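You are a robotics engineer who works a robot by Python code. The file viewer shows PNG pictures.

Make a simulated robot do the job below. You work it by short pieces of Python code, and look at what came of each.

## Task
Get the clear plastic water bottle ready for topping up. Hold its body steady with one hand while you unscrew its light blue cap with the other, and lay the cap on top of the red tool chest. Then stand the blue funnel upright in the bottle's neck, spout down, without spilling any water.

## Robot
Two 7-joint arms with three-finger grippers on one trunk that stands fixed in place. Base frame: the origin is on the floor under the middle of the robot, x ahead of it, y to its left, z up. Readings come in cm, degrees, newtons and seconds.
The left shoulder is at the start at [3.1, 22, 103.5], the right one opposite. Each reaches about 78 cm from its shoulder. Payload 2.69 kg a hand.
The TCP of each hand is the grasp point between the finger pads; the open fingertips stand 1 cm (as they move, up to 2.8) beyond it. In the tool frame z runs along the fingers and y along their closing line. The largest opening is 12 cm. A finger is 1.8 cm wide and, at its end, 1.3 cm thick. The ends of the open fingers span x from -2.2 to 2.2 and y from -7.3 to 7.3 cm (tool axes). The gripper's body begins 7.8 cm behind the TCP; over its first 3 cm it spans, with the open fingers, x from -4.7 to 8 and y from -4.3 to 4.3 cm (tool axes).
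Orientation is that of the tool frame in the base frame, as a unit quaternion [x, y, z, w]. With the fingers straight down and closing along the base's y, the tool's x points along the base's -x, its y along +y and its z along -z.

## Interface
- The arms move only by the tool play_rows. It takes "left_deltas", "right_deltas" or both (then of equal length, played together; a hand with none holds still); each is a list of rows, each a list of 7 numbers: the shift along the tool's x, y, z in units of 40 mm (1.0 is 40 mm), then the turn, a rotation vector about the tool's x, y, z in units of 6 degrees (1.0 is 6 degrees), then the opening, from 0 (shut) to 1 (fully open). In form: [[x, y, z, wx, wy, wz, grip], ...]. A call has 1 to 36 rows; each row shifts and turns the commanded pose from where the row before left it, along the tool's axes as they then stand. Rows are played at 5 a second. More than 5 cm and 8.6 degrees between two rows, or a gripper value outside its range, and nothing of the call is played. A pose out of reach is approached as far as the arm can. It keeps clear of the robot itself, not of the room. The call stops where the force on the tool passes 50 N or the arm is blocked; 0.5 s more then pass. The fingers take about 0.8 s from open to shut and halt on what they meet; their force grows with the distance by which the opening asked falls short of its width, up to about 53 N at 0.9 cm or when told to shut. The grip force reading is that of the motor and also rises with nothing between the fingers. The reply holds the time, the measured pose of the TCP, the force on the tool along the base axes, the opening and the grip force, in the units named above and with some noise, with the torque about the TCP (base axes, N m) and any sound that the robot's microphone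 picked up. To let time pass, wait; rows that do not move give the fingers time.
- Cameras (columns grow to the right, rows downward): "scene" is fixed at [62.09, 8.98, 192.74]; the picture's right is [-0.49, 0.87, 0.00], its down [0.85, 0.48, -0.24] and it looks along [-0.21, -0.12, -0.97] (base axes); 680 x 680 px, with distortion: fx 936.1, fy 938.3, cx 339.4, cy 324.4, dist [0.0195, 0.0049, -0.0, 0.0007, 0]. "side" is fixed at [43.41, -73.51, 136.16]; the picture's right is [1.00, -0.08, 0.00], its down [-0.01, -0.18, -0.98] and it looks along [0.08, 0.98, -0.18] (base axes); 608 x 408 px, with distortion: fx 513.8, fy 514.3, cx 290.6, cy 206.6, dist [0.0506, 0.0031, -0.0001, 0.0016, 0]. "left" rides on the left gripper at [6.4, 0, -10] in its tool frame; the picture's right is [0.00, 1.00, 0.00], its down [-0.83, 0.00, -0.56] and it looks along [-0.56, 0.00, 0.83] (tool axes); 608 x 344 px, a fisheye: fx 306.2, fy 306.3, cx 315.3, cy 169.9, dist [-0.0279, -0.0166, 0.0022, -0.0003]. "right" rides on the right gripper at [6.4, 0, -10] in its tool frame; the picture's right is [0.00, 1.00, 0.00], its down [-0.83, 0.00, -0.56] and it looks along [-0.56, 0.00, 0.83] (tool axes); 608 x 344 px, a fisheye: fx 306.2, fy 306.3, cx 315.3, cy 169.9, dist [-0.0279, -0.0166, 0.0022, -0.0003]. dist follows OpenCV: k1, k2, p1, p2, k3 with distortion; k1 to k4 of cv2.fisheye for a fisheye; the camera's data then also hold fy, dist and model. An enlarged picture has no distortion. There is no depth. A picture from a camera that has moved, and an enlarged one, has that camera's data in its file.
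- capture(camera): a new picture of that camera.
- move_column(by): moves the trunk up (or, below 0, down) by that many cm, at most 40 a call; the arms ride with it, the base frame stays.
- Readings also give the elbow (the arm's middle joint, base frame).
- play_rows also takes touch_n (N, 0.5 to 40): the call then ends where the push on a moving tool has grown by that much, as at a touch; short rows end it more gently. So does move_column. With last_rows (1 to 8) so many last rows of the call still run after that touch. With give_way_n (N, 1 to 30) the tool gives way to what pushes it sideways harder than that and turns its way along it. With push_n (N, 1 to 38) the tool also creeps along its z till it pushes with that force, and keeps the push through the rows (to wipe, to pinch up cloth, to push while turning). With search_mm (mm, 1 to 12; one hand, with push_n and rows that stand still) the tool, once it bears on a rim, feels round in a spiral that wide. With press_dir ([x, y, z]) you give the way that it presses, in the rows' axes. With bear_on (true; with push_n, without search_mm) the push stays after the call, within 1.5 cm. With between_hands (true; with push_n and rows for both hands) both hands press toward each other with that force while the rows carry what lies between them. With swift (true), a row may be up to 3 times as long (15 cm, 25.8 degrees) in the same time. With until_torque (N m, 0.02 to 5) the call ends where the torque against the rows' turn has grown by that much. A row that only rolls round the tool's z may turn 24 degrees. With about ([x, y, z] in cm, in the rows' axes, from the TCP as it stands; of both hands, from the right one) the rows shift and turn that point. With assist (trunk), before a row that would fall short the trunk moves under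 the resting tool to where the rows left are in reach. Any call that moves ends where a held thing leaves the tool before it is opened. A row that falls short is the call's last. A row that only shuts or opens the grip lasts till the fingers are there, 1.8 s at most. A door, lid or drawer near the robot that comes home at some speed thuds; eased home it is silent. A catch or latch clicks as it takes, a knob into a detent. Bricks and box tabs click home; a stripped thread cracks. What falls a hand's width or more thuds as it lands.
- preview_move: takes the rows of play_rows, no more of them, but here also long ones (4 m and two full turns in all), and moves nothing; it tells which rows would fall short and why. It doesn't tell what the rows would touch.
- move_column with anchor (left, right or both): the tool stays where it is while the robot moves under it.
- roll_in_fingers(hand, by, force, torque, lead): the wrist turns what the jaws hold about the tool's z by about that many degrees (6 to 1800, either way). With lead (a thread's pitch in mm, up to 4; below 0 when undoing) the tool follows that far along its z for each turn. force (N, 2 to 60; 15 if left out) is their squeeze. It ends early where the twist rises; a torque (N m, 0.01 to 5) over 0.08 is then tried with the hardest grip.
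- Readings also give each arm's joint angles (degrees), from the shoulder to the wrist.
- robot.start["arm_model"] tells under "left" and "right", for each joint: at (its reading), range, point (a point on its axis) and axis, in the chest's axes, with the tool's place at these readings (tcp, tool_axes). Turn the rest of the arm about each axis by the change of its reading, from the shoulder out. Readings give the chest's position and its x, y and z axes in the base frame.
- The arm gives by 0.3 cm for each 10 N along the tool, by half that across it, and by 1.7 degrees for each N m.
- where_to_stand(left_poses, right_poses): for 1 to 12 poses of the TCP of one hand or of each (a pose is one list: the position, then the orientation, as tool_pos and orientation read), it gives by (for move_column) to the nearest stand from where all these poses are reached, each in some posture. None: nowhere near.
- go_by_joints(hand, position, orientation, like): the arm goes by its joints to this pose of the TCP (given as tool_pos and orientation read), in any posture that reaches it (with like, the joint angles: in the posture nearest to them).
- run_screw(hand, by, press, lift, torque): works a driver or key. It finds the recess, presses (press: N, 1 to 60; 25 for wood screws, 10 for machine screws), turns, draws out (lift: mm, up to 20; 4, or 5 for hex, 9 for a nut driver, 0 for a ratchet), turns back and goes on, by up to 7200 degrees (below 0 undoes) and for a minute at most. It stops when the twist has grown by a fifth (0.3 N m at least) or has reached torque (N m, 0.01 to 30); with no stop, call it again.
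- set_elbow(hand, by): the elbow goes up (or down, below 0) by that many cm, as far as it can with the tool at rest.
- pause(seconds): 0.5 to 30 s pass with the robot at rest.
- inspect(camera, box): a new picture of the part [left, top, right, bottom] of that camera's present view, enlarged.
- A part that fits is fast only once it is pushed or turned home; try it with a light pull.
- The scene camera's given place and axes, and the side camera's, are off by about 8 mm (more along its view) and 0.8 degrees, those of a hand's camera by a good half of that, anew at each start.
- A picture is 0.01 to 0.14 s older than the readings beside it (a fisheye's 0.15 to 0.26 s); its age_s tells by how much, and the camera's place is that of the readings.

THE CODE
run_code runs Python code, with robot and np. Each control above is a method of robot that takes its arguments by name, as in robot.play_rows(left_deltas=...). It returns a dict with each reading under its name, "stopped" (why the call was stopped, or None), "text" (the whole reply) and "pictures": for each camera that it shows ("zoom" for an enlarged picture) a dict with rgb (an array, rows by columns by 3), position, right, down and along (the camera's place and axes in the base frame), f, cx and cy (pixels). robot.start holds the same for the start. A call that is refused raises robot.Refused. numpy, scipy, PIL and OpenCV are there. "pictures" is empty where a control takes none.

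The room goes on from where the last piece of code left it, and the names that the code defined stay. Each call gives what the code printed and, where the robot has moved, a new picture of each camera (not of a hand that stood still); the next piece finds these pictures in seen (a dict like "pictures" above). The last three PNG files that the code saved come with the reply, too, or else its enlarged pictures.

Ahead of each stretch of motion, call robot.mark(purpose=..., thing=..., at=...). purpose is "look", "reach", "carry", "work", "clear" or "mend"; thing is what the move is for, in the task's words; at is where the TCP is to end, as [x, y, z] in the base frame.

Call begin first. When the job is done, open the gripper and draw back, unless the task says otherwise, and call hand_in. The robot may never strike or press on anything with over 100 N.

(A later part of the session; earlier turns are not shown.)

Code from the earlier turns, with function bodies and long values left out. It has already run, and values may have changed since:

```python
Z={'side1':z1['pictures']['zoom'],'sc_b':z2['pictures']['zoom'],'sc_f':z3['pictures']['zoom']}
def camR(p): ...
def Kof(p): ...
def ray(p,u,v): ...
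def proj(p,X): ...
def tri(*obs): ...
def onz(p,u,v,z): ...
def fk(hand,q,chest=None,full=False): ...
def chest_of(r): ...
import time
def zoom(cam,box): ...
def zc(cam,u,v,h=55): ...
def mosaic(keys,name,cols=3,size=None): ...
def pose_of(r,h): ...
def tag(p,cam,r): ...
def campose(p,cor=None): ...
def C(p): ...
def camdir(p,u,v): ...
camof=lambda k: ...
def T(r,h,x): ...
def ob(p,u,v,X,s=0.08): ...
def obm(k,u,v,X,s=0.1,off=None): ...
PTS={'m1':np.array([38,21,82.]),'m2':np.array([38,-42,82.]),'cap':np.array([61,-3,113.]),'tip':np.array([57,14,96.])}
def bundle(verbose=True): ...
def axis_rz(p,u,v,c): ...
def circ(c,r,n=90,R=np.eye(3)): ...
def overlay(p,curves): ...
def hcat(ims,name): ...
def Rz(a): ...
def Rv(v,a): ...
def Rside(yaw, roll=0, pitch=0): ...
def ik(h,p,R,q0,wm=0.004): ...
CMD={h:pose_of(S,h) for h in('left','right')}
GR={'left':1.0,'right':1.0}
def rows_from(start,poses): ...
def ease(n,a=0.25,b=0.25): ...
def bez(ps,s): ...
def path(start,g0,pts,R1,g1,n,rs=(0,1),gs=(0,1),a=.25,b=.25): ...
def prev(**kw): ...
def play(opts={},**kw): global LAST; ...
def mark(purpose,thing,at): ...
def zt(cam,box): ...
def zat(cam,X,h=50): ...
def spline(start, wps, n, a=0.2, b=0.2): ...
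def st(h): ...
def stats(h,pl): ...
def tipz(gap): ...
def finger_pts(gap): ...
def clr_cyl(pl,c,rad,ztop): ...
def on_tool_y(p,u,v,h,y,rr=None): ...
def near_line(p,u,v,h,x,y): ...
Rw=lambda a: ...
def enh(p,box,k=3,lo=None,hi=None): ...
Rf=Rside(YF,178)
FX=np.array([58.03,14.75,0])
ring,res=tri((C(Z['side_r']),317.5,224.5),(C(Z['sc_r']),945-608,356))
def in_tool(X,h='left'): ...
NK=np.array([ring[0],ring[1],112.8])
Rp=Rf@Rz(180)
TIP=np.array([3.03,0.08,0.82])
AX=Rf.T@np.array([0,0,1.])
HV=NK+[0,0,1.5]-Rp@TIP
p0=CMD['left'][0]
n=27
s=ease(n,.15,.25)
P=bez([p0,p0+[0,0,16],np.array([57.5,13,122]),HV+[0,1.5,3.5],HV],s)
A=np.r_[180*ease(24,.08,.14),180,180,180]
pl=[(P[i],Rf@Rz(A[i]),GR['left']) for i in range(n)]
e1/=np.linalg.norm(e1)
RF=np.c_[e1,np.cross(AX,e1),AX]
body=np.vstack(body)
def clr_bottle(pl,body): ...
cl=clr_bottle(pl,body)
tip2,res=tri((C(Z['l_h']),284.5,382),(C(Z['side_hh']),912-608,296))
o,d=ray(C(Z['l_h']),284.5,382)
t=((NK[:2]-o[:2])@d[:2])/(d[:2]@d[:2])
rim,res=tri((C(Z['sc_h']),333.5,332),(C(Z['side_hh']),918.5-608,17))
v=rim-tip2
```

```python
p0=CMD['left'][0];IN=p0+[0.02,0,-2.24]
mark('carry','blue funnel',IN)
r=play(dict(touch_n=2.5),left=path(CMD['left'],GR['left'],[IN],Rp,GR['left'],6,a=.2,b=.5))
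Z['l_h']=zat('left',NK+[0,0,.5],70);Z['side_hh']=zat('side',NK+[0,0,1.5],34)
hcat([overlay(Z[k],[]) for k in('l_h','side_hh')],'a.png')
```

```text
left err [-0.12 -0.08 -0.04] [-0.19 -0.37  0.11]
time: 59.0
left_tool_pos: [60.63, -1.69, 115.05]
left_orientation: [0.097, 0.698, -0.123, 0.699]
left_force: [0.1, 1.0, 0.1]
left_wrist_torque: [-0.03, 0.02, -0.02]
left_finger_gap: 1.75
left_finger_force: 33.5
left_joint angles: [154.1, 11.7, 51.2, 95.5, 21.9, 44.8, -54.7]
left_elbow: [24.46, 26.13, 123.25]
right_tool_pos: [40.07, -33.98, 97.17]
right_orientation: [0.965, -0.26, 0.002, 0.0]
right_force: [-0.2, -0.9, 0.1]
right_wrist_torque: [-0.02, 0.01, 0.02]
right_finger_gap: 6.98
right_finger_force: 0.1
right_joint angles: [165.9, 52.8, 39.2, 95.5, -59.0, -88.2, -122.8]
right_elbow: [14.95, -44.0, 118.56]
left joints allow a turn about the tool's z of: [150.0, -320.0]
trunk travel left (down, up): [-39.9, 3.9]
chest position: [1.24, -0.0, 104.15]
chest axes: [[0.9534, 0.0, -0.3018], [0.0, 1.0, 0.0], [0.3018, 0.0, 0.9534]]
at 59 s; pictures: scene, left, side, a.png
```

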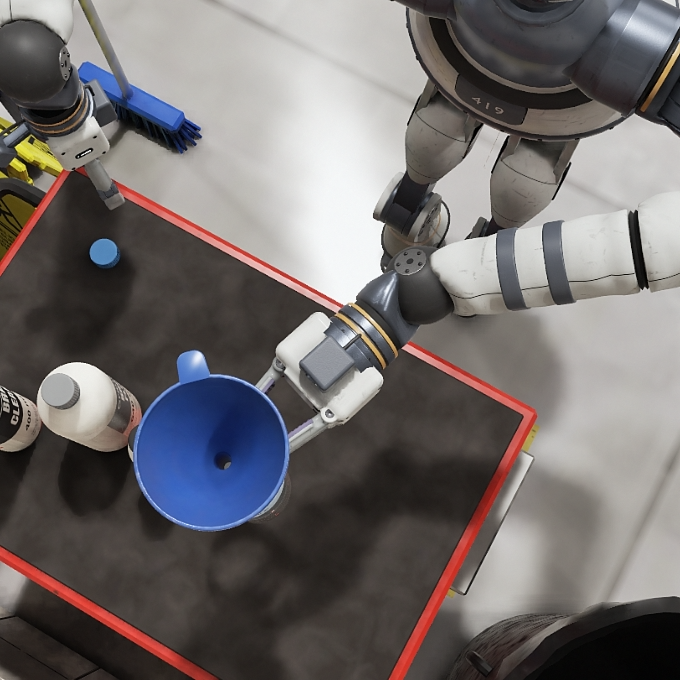

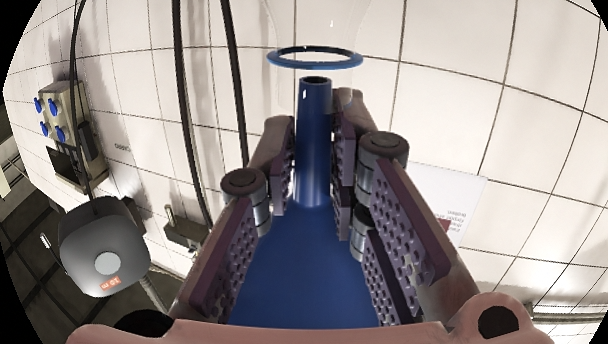

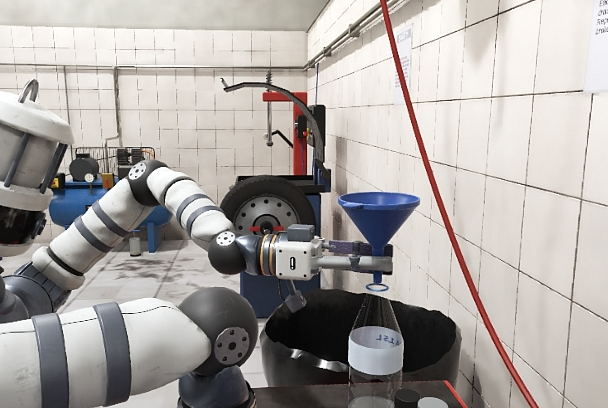

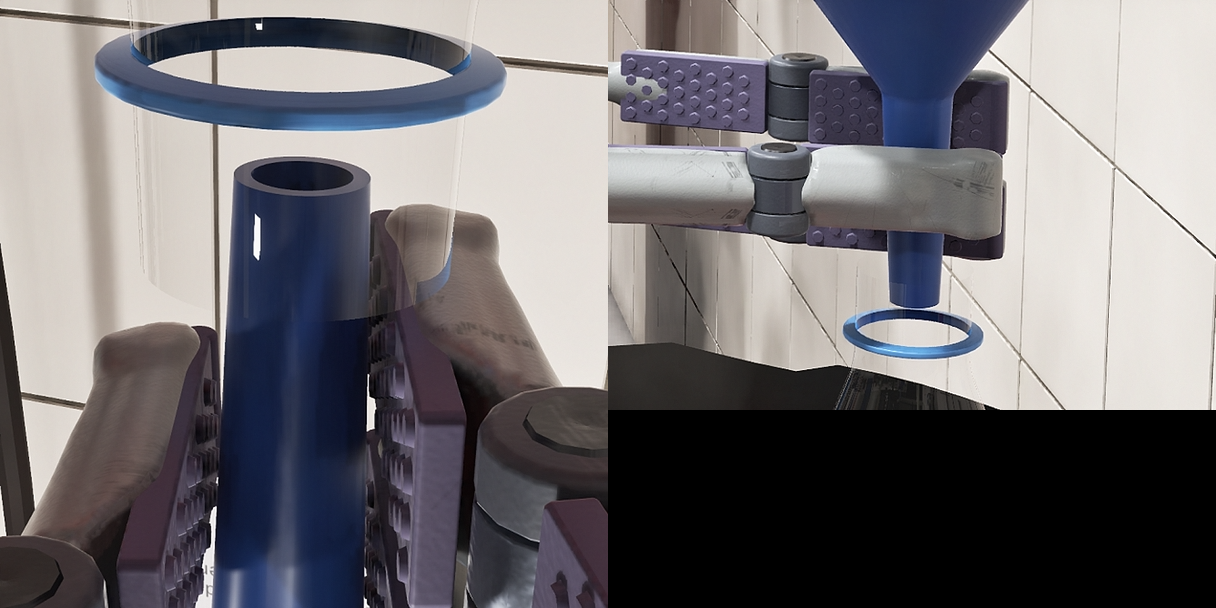

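```python
yh=Rp[:,1].copy();yh[2]=0;yh/=np.linalg.norm(yh);zh=Rp[:,2]
def slide_pose(gap):
    gl=max(1.75,gap-.45)
    return IN+yh*np.interp(gl,[1.75,2.8],[0,.42])+zh*(tipz(1.75)-tipz(gl))
gaps=np.arange(1.7,5.8,.36)
pl=[(slide_pose(x),Rp,x/12) for x in gaps]
mark('carry','blue funnel',slide_pose(8.4))
r=play(left=pl)
def look():
    Z['l_h']=zat('left',NK+[0,0,1.5],130);Z['side_hh']=zat('side',NK+[0,0,2.5],62);Z['sc_h']=zat('scene',NK+[0,0,8],115)
    hcat([overlay(Z[k],[]) for k in('l_h','side_hh')],'a.png');hcat([Z['sc_h']['rgb']],'b.png')
look()
```

```text
left err [-0.16 -0.07 -0.1 ] [-0.19 -0.37  0.11]
time: 62.0
left_tool_pos: [60.66, -1.26, 114.99]
left_orientation: [0.097, 0.698, -0.123, 0.699]
left_force: [-0.6, -0.1, -0.7]
left_wrist_torque: [-0.02, 0.01, 0.01]
left_finger_gap: 5.74
left_finger_force: 0.6
left_joint angles: [154.2, 12.4, 51.0, 95.9, 21.4, 44.6, -54.5]
left_elbow: [23.95, 26.0, 123.43]
right_tool_pos: [40.07, -33.98, 97.17]
right_orientation: [0.965, -0.26, 0.002, 0.0]
right_force: [-0.1, 0.3, 0.0]
right_wrist_torque: [0.03, 0.0, 0.0]
right_finger_gap: 6.98
right_finger_force: 0.1
right_joint angles: [165.9, 52.8, 39.2, 95.5, -59.0, -88.2, -122.8]
right_elbow: [15.18, -44.03, 118.81]
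left joints allow a turn about the tool's z of: [160.0, -320.0]
trunk travel left (down, up): [-39.9, 3.9]
chest position: [1.24, -0.0, 104.15]
chest axes: [[0.9534, 0.0, -0.3019], [0.0, 1.0, 0.0], [0.3019, 0.0, 0.9534]]
at 62 s; pictures: scene, left, side, a.png, b.png
```

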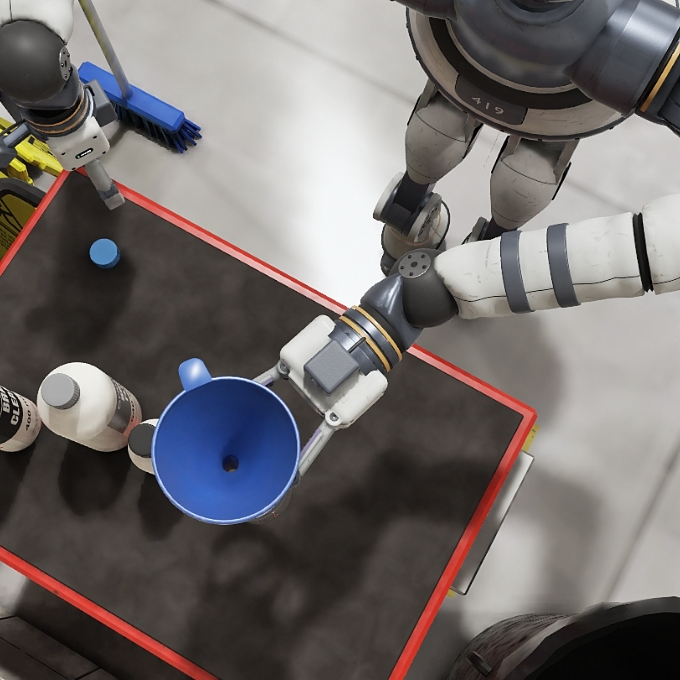

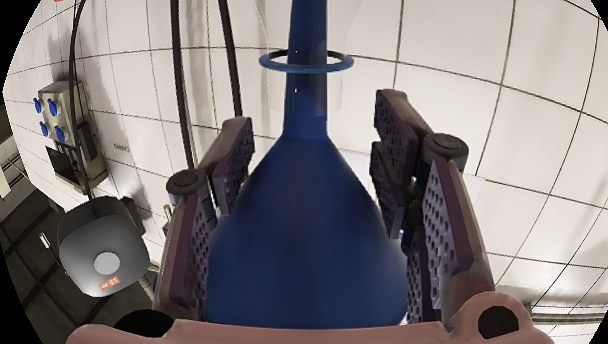

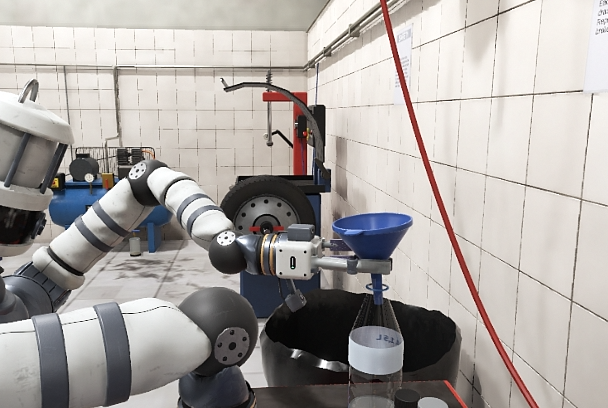

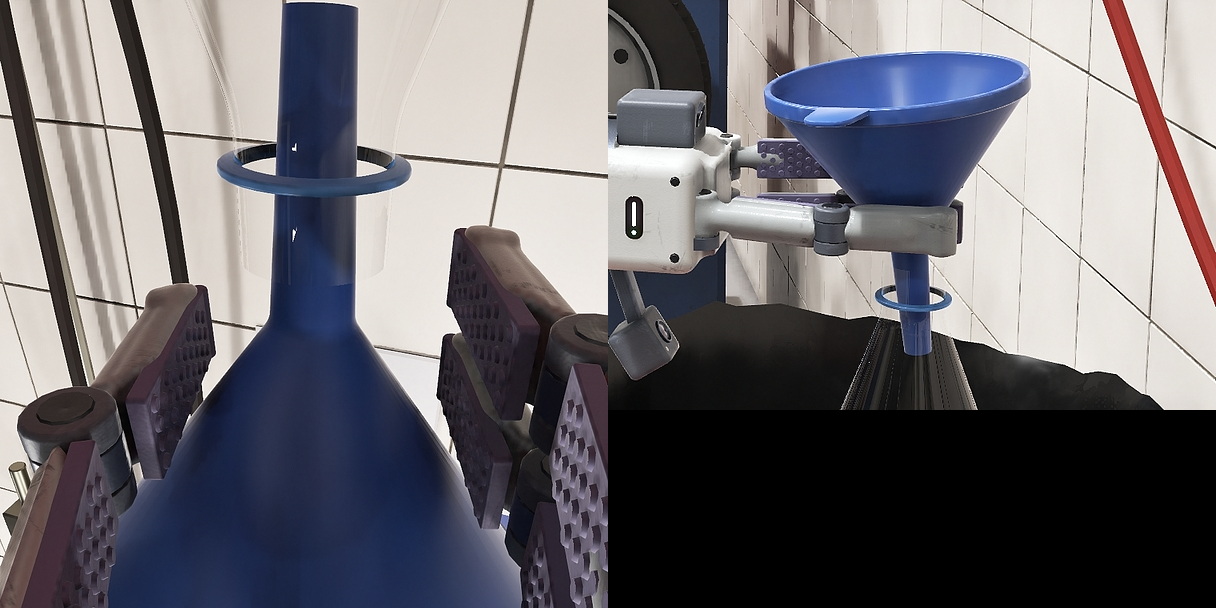

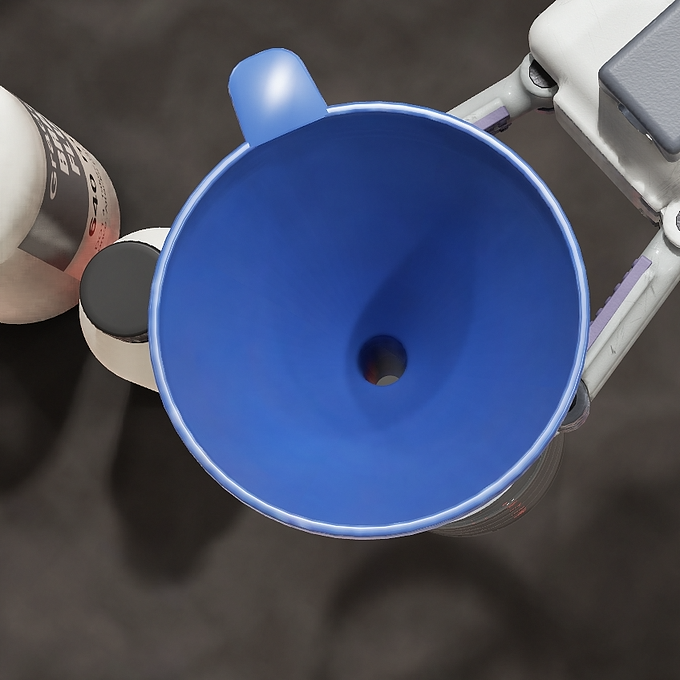

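```python
def lean(tl,ts,rs_,rside):
    t,res=tri((C(Z['l_h']),*tl),(C(Z['side_hh']),ts[0]-608,ts[1]));print('tip',t,res)
    rim,res=tri((C(Z['sc_h']),*rs_),(C(Z['side_hh']),rside[0]-608,rside[1]));print('rim',rim,res)
    v=rim-t;print('lean xy',np.degrees(np.arctan(v[:2]/v[2])),np.linalg.norm(v))
    for z in(110.2,112.75,116.5):
        X=t+v*(z-t[2])/v[2]-np.array([61.49,-1.95,0]);print(z,'off along z,y',round(X@zh,2),round(X@yh,2))
lean((321.5,5),(916.5,352),(369.5,319),(897,81))
```

```text
tip [ 61.74  -1.93 108.65] [0.08, 0.08]
rim [ 60.59  -1.52 120.95] [0.0, 0.0]
lean xy [-5.35  1.94] 12.359743663443314
110.2 off along z,y 0.08 0.1
112.75 off along z,y -0.17 0.11
116.5 off along z,y -0.54 0.12
at 62 s; pictures: none, as the robot has not moved
```

```python
dv=zh*.55-yh*.08
gaps=[5.66,6.0,6.35,6.7]
pl=[(slide_pose(x)+dv*f,Rp,x/12) for x,f in zip(gaps,[.3,.65,.9,1])]
mark('carry','blue funnel',slide_pose(8.4)+dv)
r=play(left=pl);look()
```

```text
left err [-0.02  0.04  0.09] [-0.11 -0.38  0.19]
time: 62.9
left_tool_pos: [61.38, -1.43, 115.18]
left_orientation: [0.097, 0.698, -0.122, 0.699]
left_force: [-1.0, -0.8, -0.1]
left_wrist_torque: [0.02, -0.01, 0.01]
left_finger_gap: 6.64
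left_finger_force: 0.1
left_joint angles: [153.6, 11.4, 50.9, 93.8, 21.7, 43.6, -54.8]
left_elbow: [24.34, 25.38, 123.14]
right_tool_pos: [40.07, -33.99, 97.16]
right_orientation: [0.965, -0.26, 0.002, 0.0]
right_force: [0.1, -1.1, -0.5]
right_wrist_torque: [0.01, 0.01, 0.02]
right_finger_gap: 6.98
right_finger_force: 0.1
right_joint angles: [165.9, 52.8, 39.2, 95.5, -59.0, -88.2, -122.8]
right_elbow: [15.18, -44.03, 118.81]
left joints allow a turn about the tool's z of: [160.0, -320.0]
trunk travel left (down, up): [-39.9, 3.9]
chest position: [1.24, -0.01, 104.15]
chest axes: [[0.9533, 0.0, -0.3019], [0.0, 1.0, 0.0001], [0.3019, -0.0001, 0.9533]]
at 63 s; pictures: scene, left, side, a.png, b.png
```

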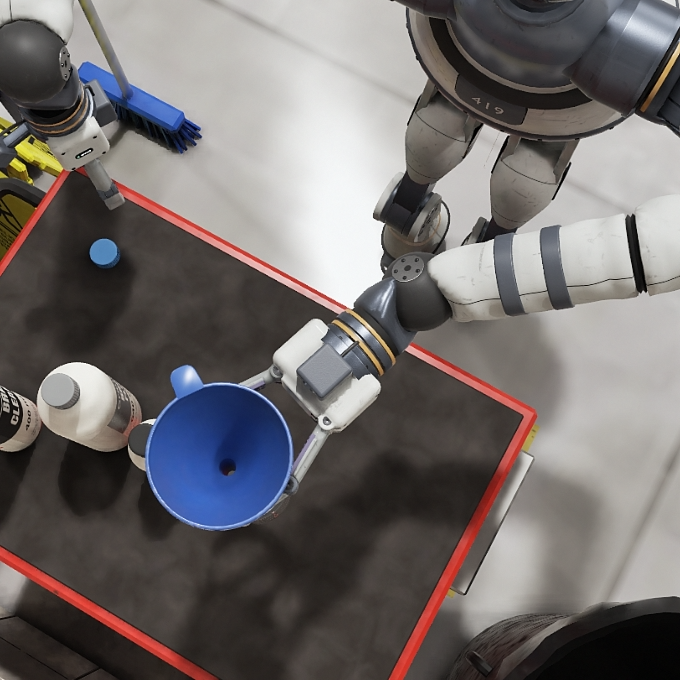

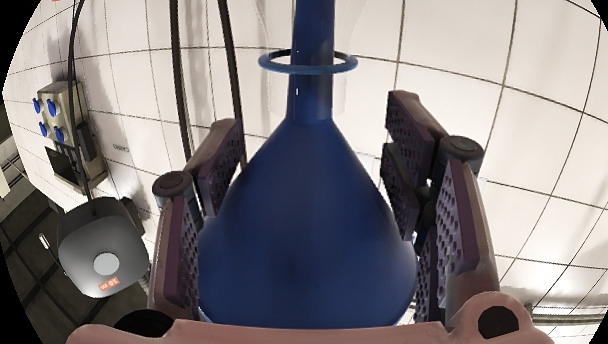

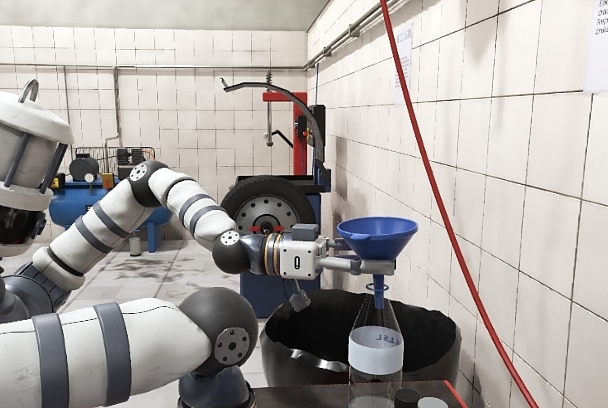

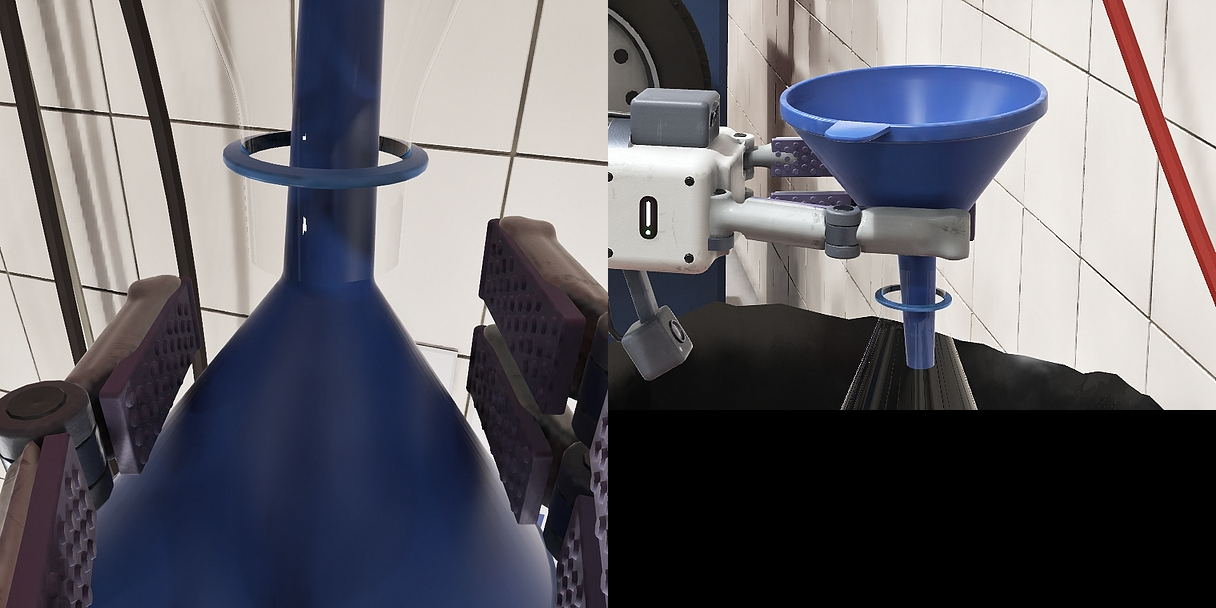

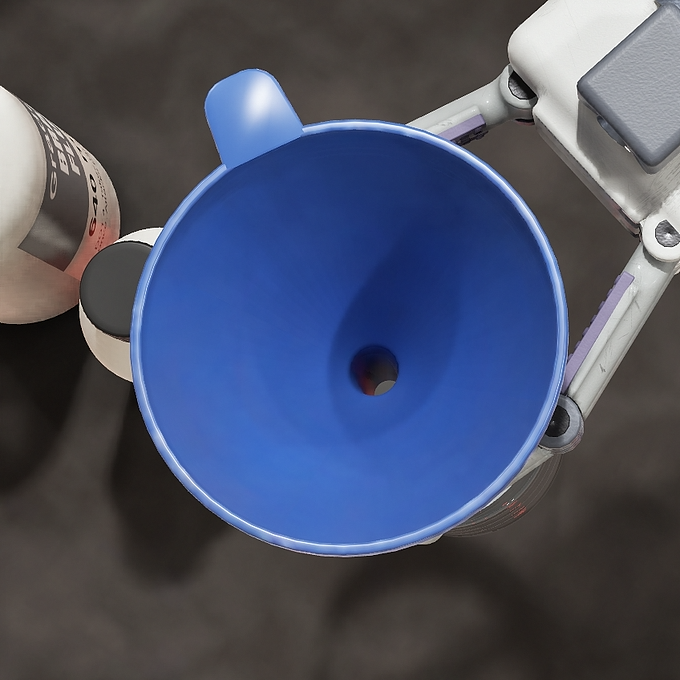

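```python
dv2=zh*.58-yh*.02
gaps=[7.02,7.34,7.66,7.98,8.3,8.7,9.3]
pl=[(slide_pose(min(x,8.4))+dv2,Rp,x/12) for x in gaps]
r=play(left=pl);look()
```

```text
left err [-0.11  0.01  0.02] [-0.1  -0.3   0.17]
time: 64.9
left_tool_pos: [61.59, -1.49, 115.11]
left_orientation: [0.097, 0.698, -0.122, 0.698]
left_force: [0.0, 0.3, -0.2]
left_wrist_torque: [0.01, 0.0, -0.01]
left_finger_gap: 9.25
left_finger_force: 0.0
left_joint angles: [153.3, 11.4, 50.8, 93.2, 21.6, 43.1, -54.8]
left_elbow: [24.81, 25.59, 123.08]
right_tool_pos: [40.07, -33.98, 97.17]
right_orientation: [0.965, -0.26, 0.002, 0.0]
right_force: [0.7, 0.3, -1.0]
right_wrist_torque: [-0.01, 0.02, -0.02]
right_finger_gap: 6.98
right_finger_force: 0.0
right_joint angles: [165.9, 52.8, 39.2, 95.5, -59.0, -88.2, -122.8]
right_elbow: [15.18, -44.03, 118.81]
left joints allow a turn about the tool's z of: [160.0, -320.0]
trunk travel left (down, up): [-39.9, 3.9]
chest position: [1.24, -0.0, 104.15]
chest axes: [[0.9534, 0.0, -0.3018], [0.0, 1.0, 0.0], [0.3018, 0.0, 0.9534]]
at 65 s; pictures: scene, left, side, a.png, b.png
```

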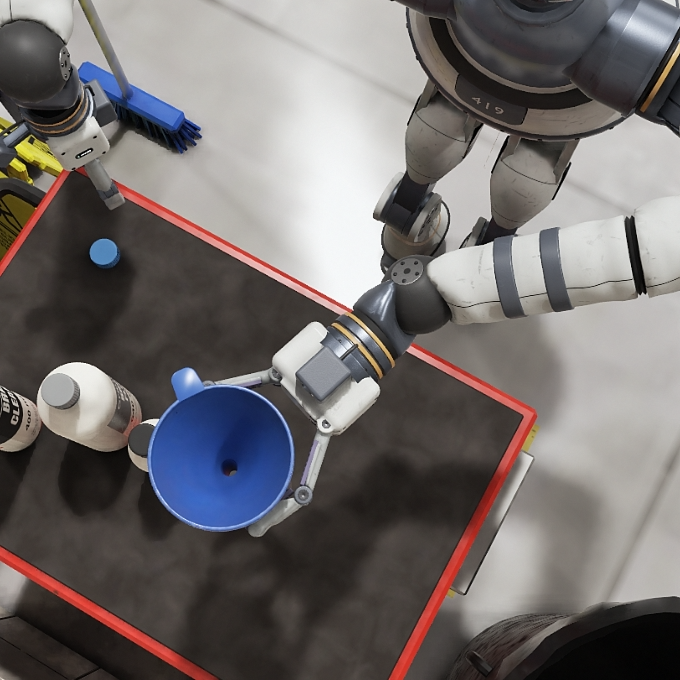

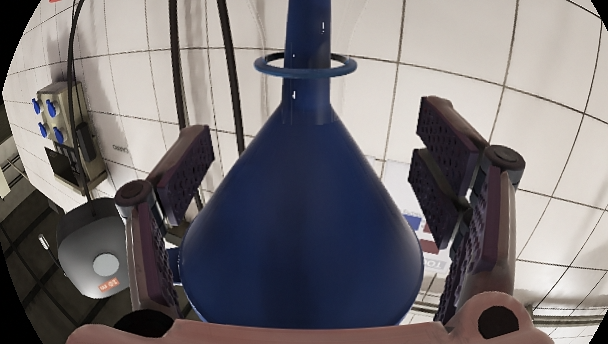

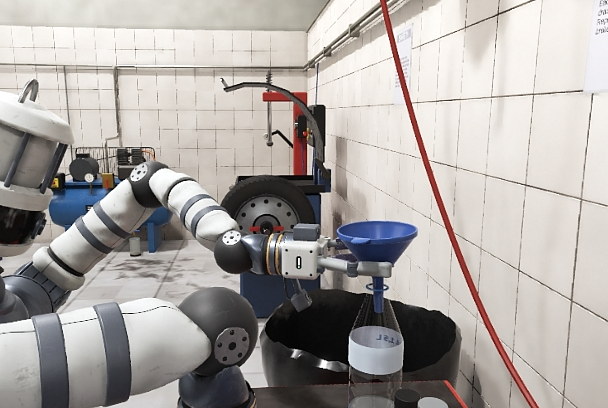

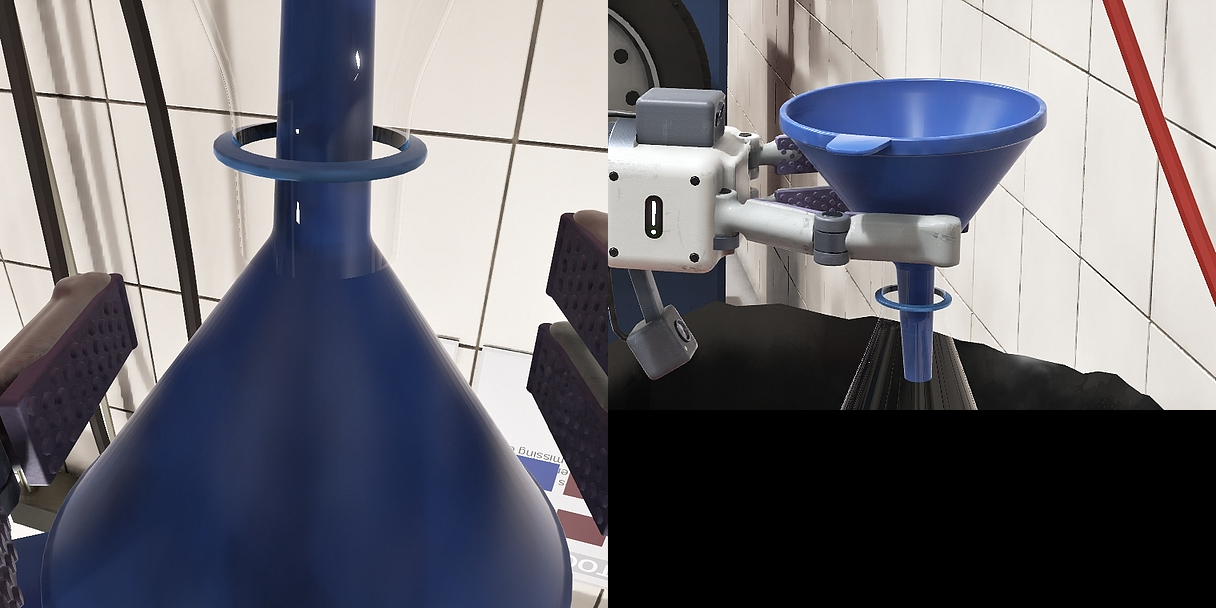

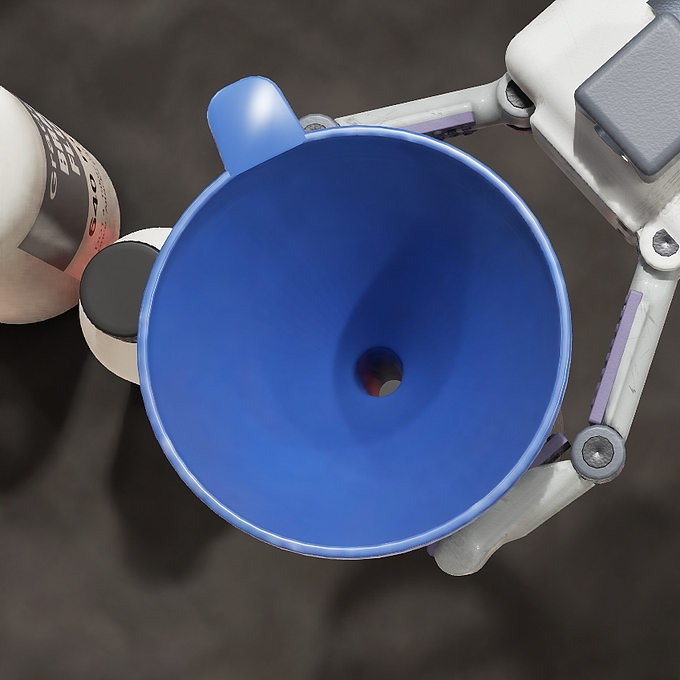

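```python
p0=CMD['left'][0];END=p0-zh*16+[0,0,-1]
pl=[(p0,Rp,10.8/12)]+path((p0,Rp),10.8/12,[p0-zh*2+[0,0,-1],END],Rp,1,11,gs=(0,.15),a=.4,b=.3)
if 'every row' in prev(left=pl)['text']:
    mark('clear','blue funnel',END)
    r=play(left=pl)
    time.sleep(2)
    Z['side_e']=zat('side',NK+[0,0,1.5],62);Z['sc_e']=zat('scene',NK+[0,0,8],115);Z['l_e']=zat('left',NK+[0,0,3],100)
    hcat([Z[k]['rgb'] for k in('l_e','side_e')],'a.png');hcat([Z['sc_e']['rgb']],'b.png')
```

```text
every row is in reach
left err [ 0.06  0.03 -0.11] [-0.17 -0.21  0.11]
time: 68.2
left_tool_pos: [46.54, 3.47, 113.98]
left_orientation: [0.097, 0.699, -0.123, 0.698]
left_force: [0.3, 0.3, -0.5]
left_wrist_torque: [0.02, -0.01, 0.02]
left_finger_gap: 11.98
left_finger_force: 0.2
left_joint angles: [153.1, 33.9, 69.0, 133.5, 25.4, 70.3, -67.9]
left_elbow: [21.68, 35.94, 121.43]
right_tool_pos: [40.06, -33.97, 97.17]
right_orientation: [0.965, -0.26, 0.002, 0.0]
right_force: [-0.4, 0.2, -0.3]
right_wrist_torque: [-0.01, 0.0, -0.01]
right_finger_gap: 6.98
right_finger_force: 0.0
right_joint angles: [165.9, 52.8, 39.1, 95.5, -59.0, -88.2, -122.8]
right_elbow: [15.18, -44.03, 118.81]
left joints allow a turn about the tool's z of: [120.0, -310.0]
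trunk travel left (down, up): [-39.9, 3.9]
chest position: [1.22, 0.01, 104.17]
chest axes: [[0.9535, 0.0, -0.3013], [0.0, 1.0, -0.0001], [0.3013, 0.0001, 0.9535]]
at 68 s; pictures: scene, left, side, a.png, b.png
```

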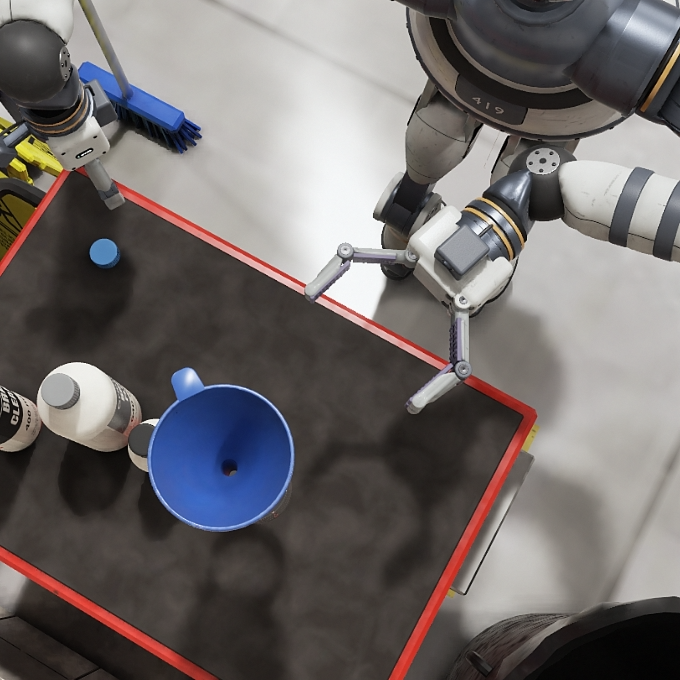

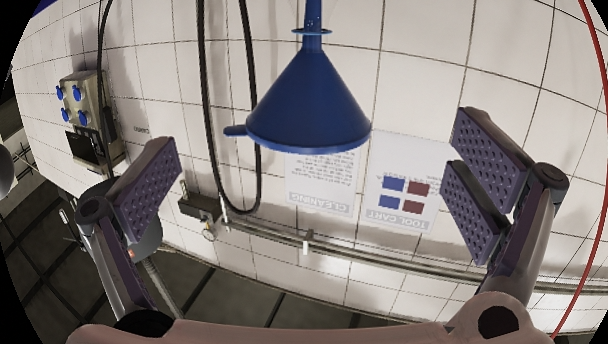

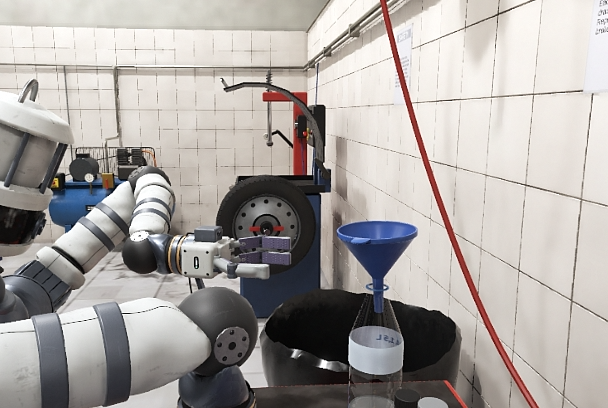

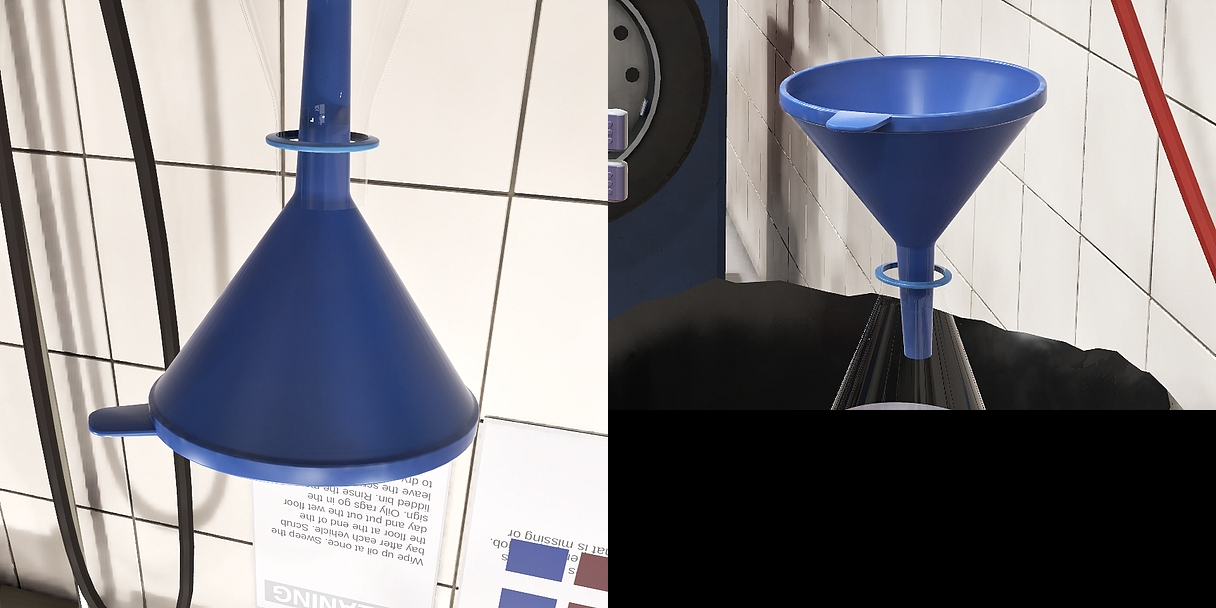

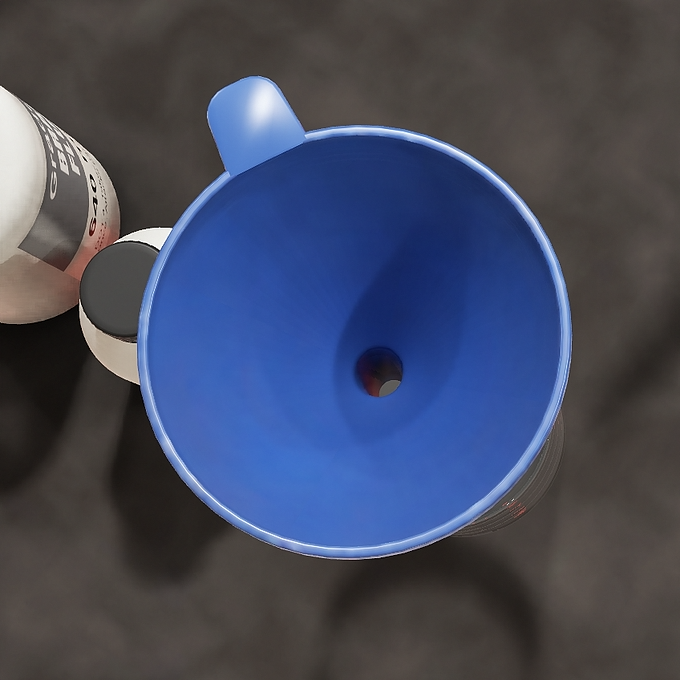

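```python
rim,res=tri((C(Z['sc_e']),355.5,341),(C(Z['side_e']),913-608,86));print('rim',rim,res)
o,d=ray(C(Z['side_e']),917.5-608,356)
ts=np.linspace(60,95,3501);X=o+ts[:,None]*d;uv=proj(C(Z['l_e']),X);i=np.argmin(abs(uv[:,0]-329.5));t=X[i]
v=rim-t;print('tip',t,'lean',np.degrees(np.arctan(np.hypot(*v[:2])/v[2])),'depth',112.75-t[2],'bottle shift',np.linalg.norm(ring[:2]-PTS['cap'][:2]))
```

```text
rim [ 61.27  -1.74 119.72] [0.02, 0.02]
tip [ 61.89  -1.69 107.18] lean 2.875115657629443 depth 5.568318580385423 bottle shift 0.16312466490762495
at 68 s; pictures: none, as the robot has not moved
```

Request:
hand_in()

```text
Handed in.
```

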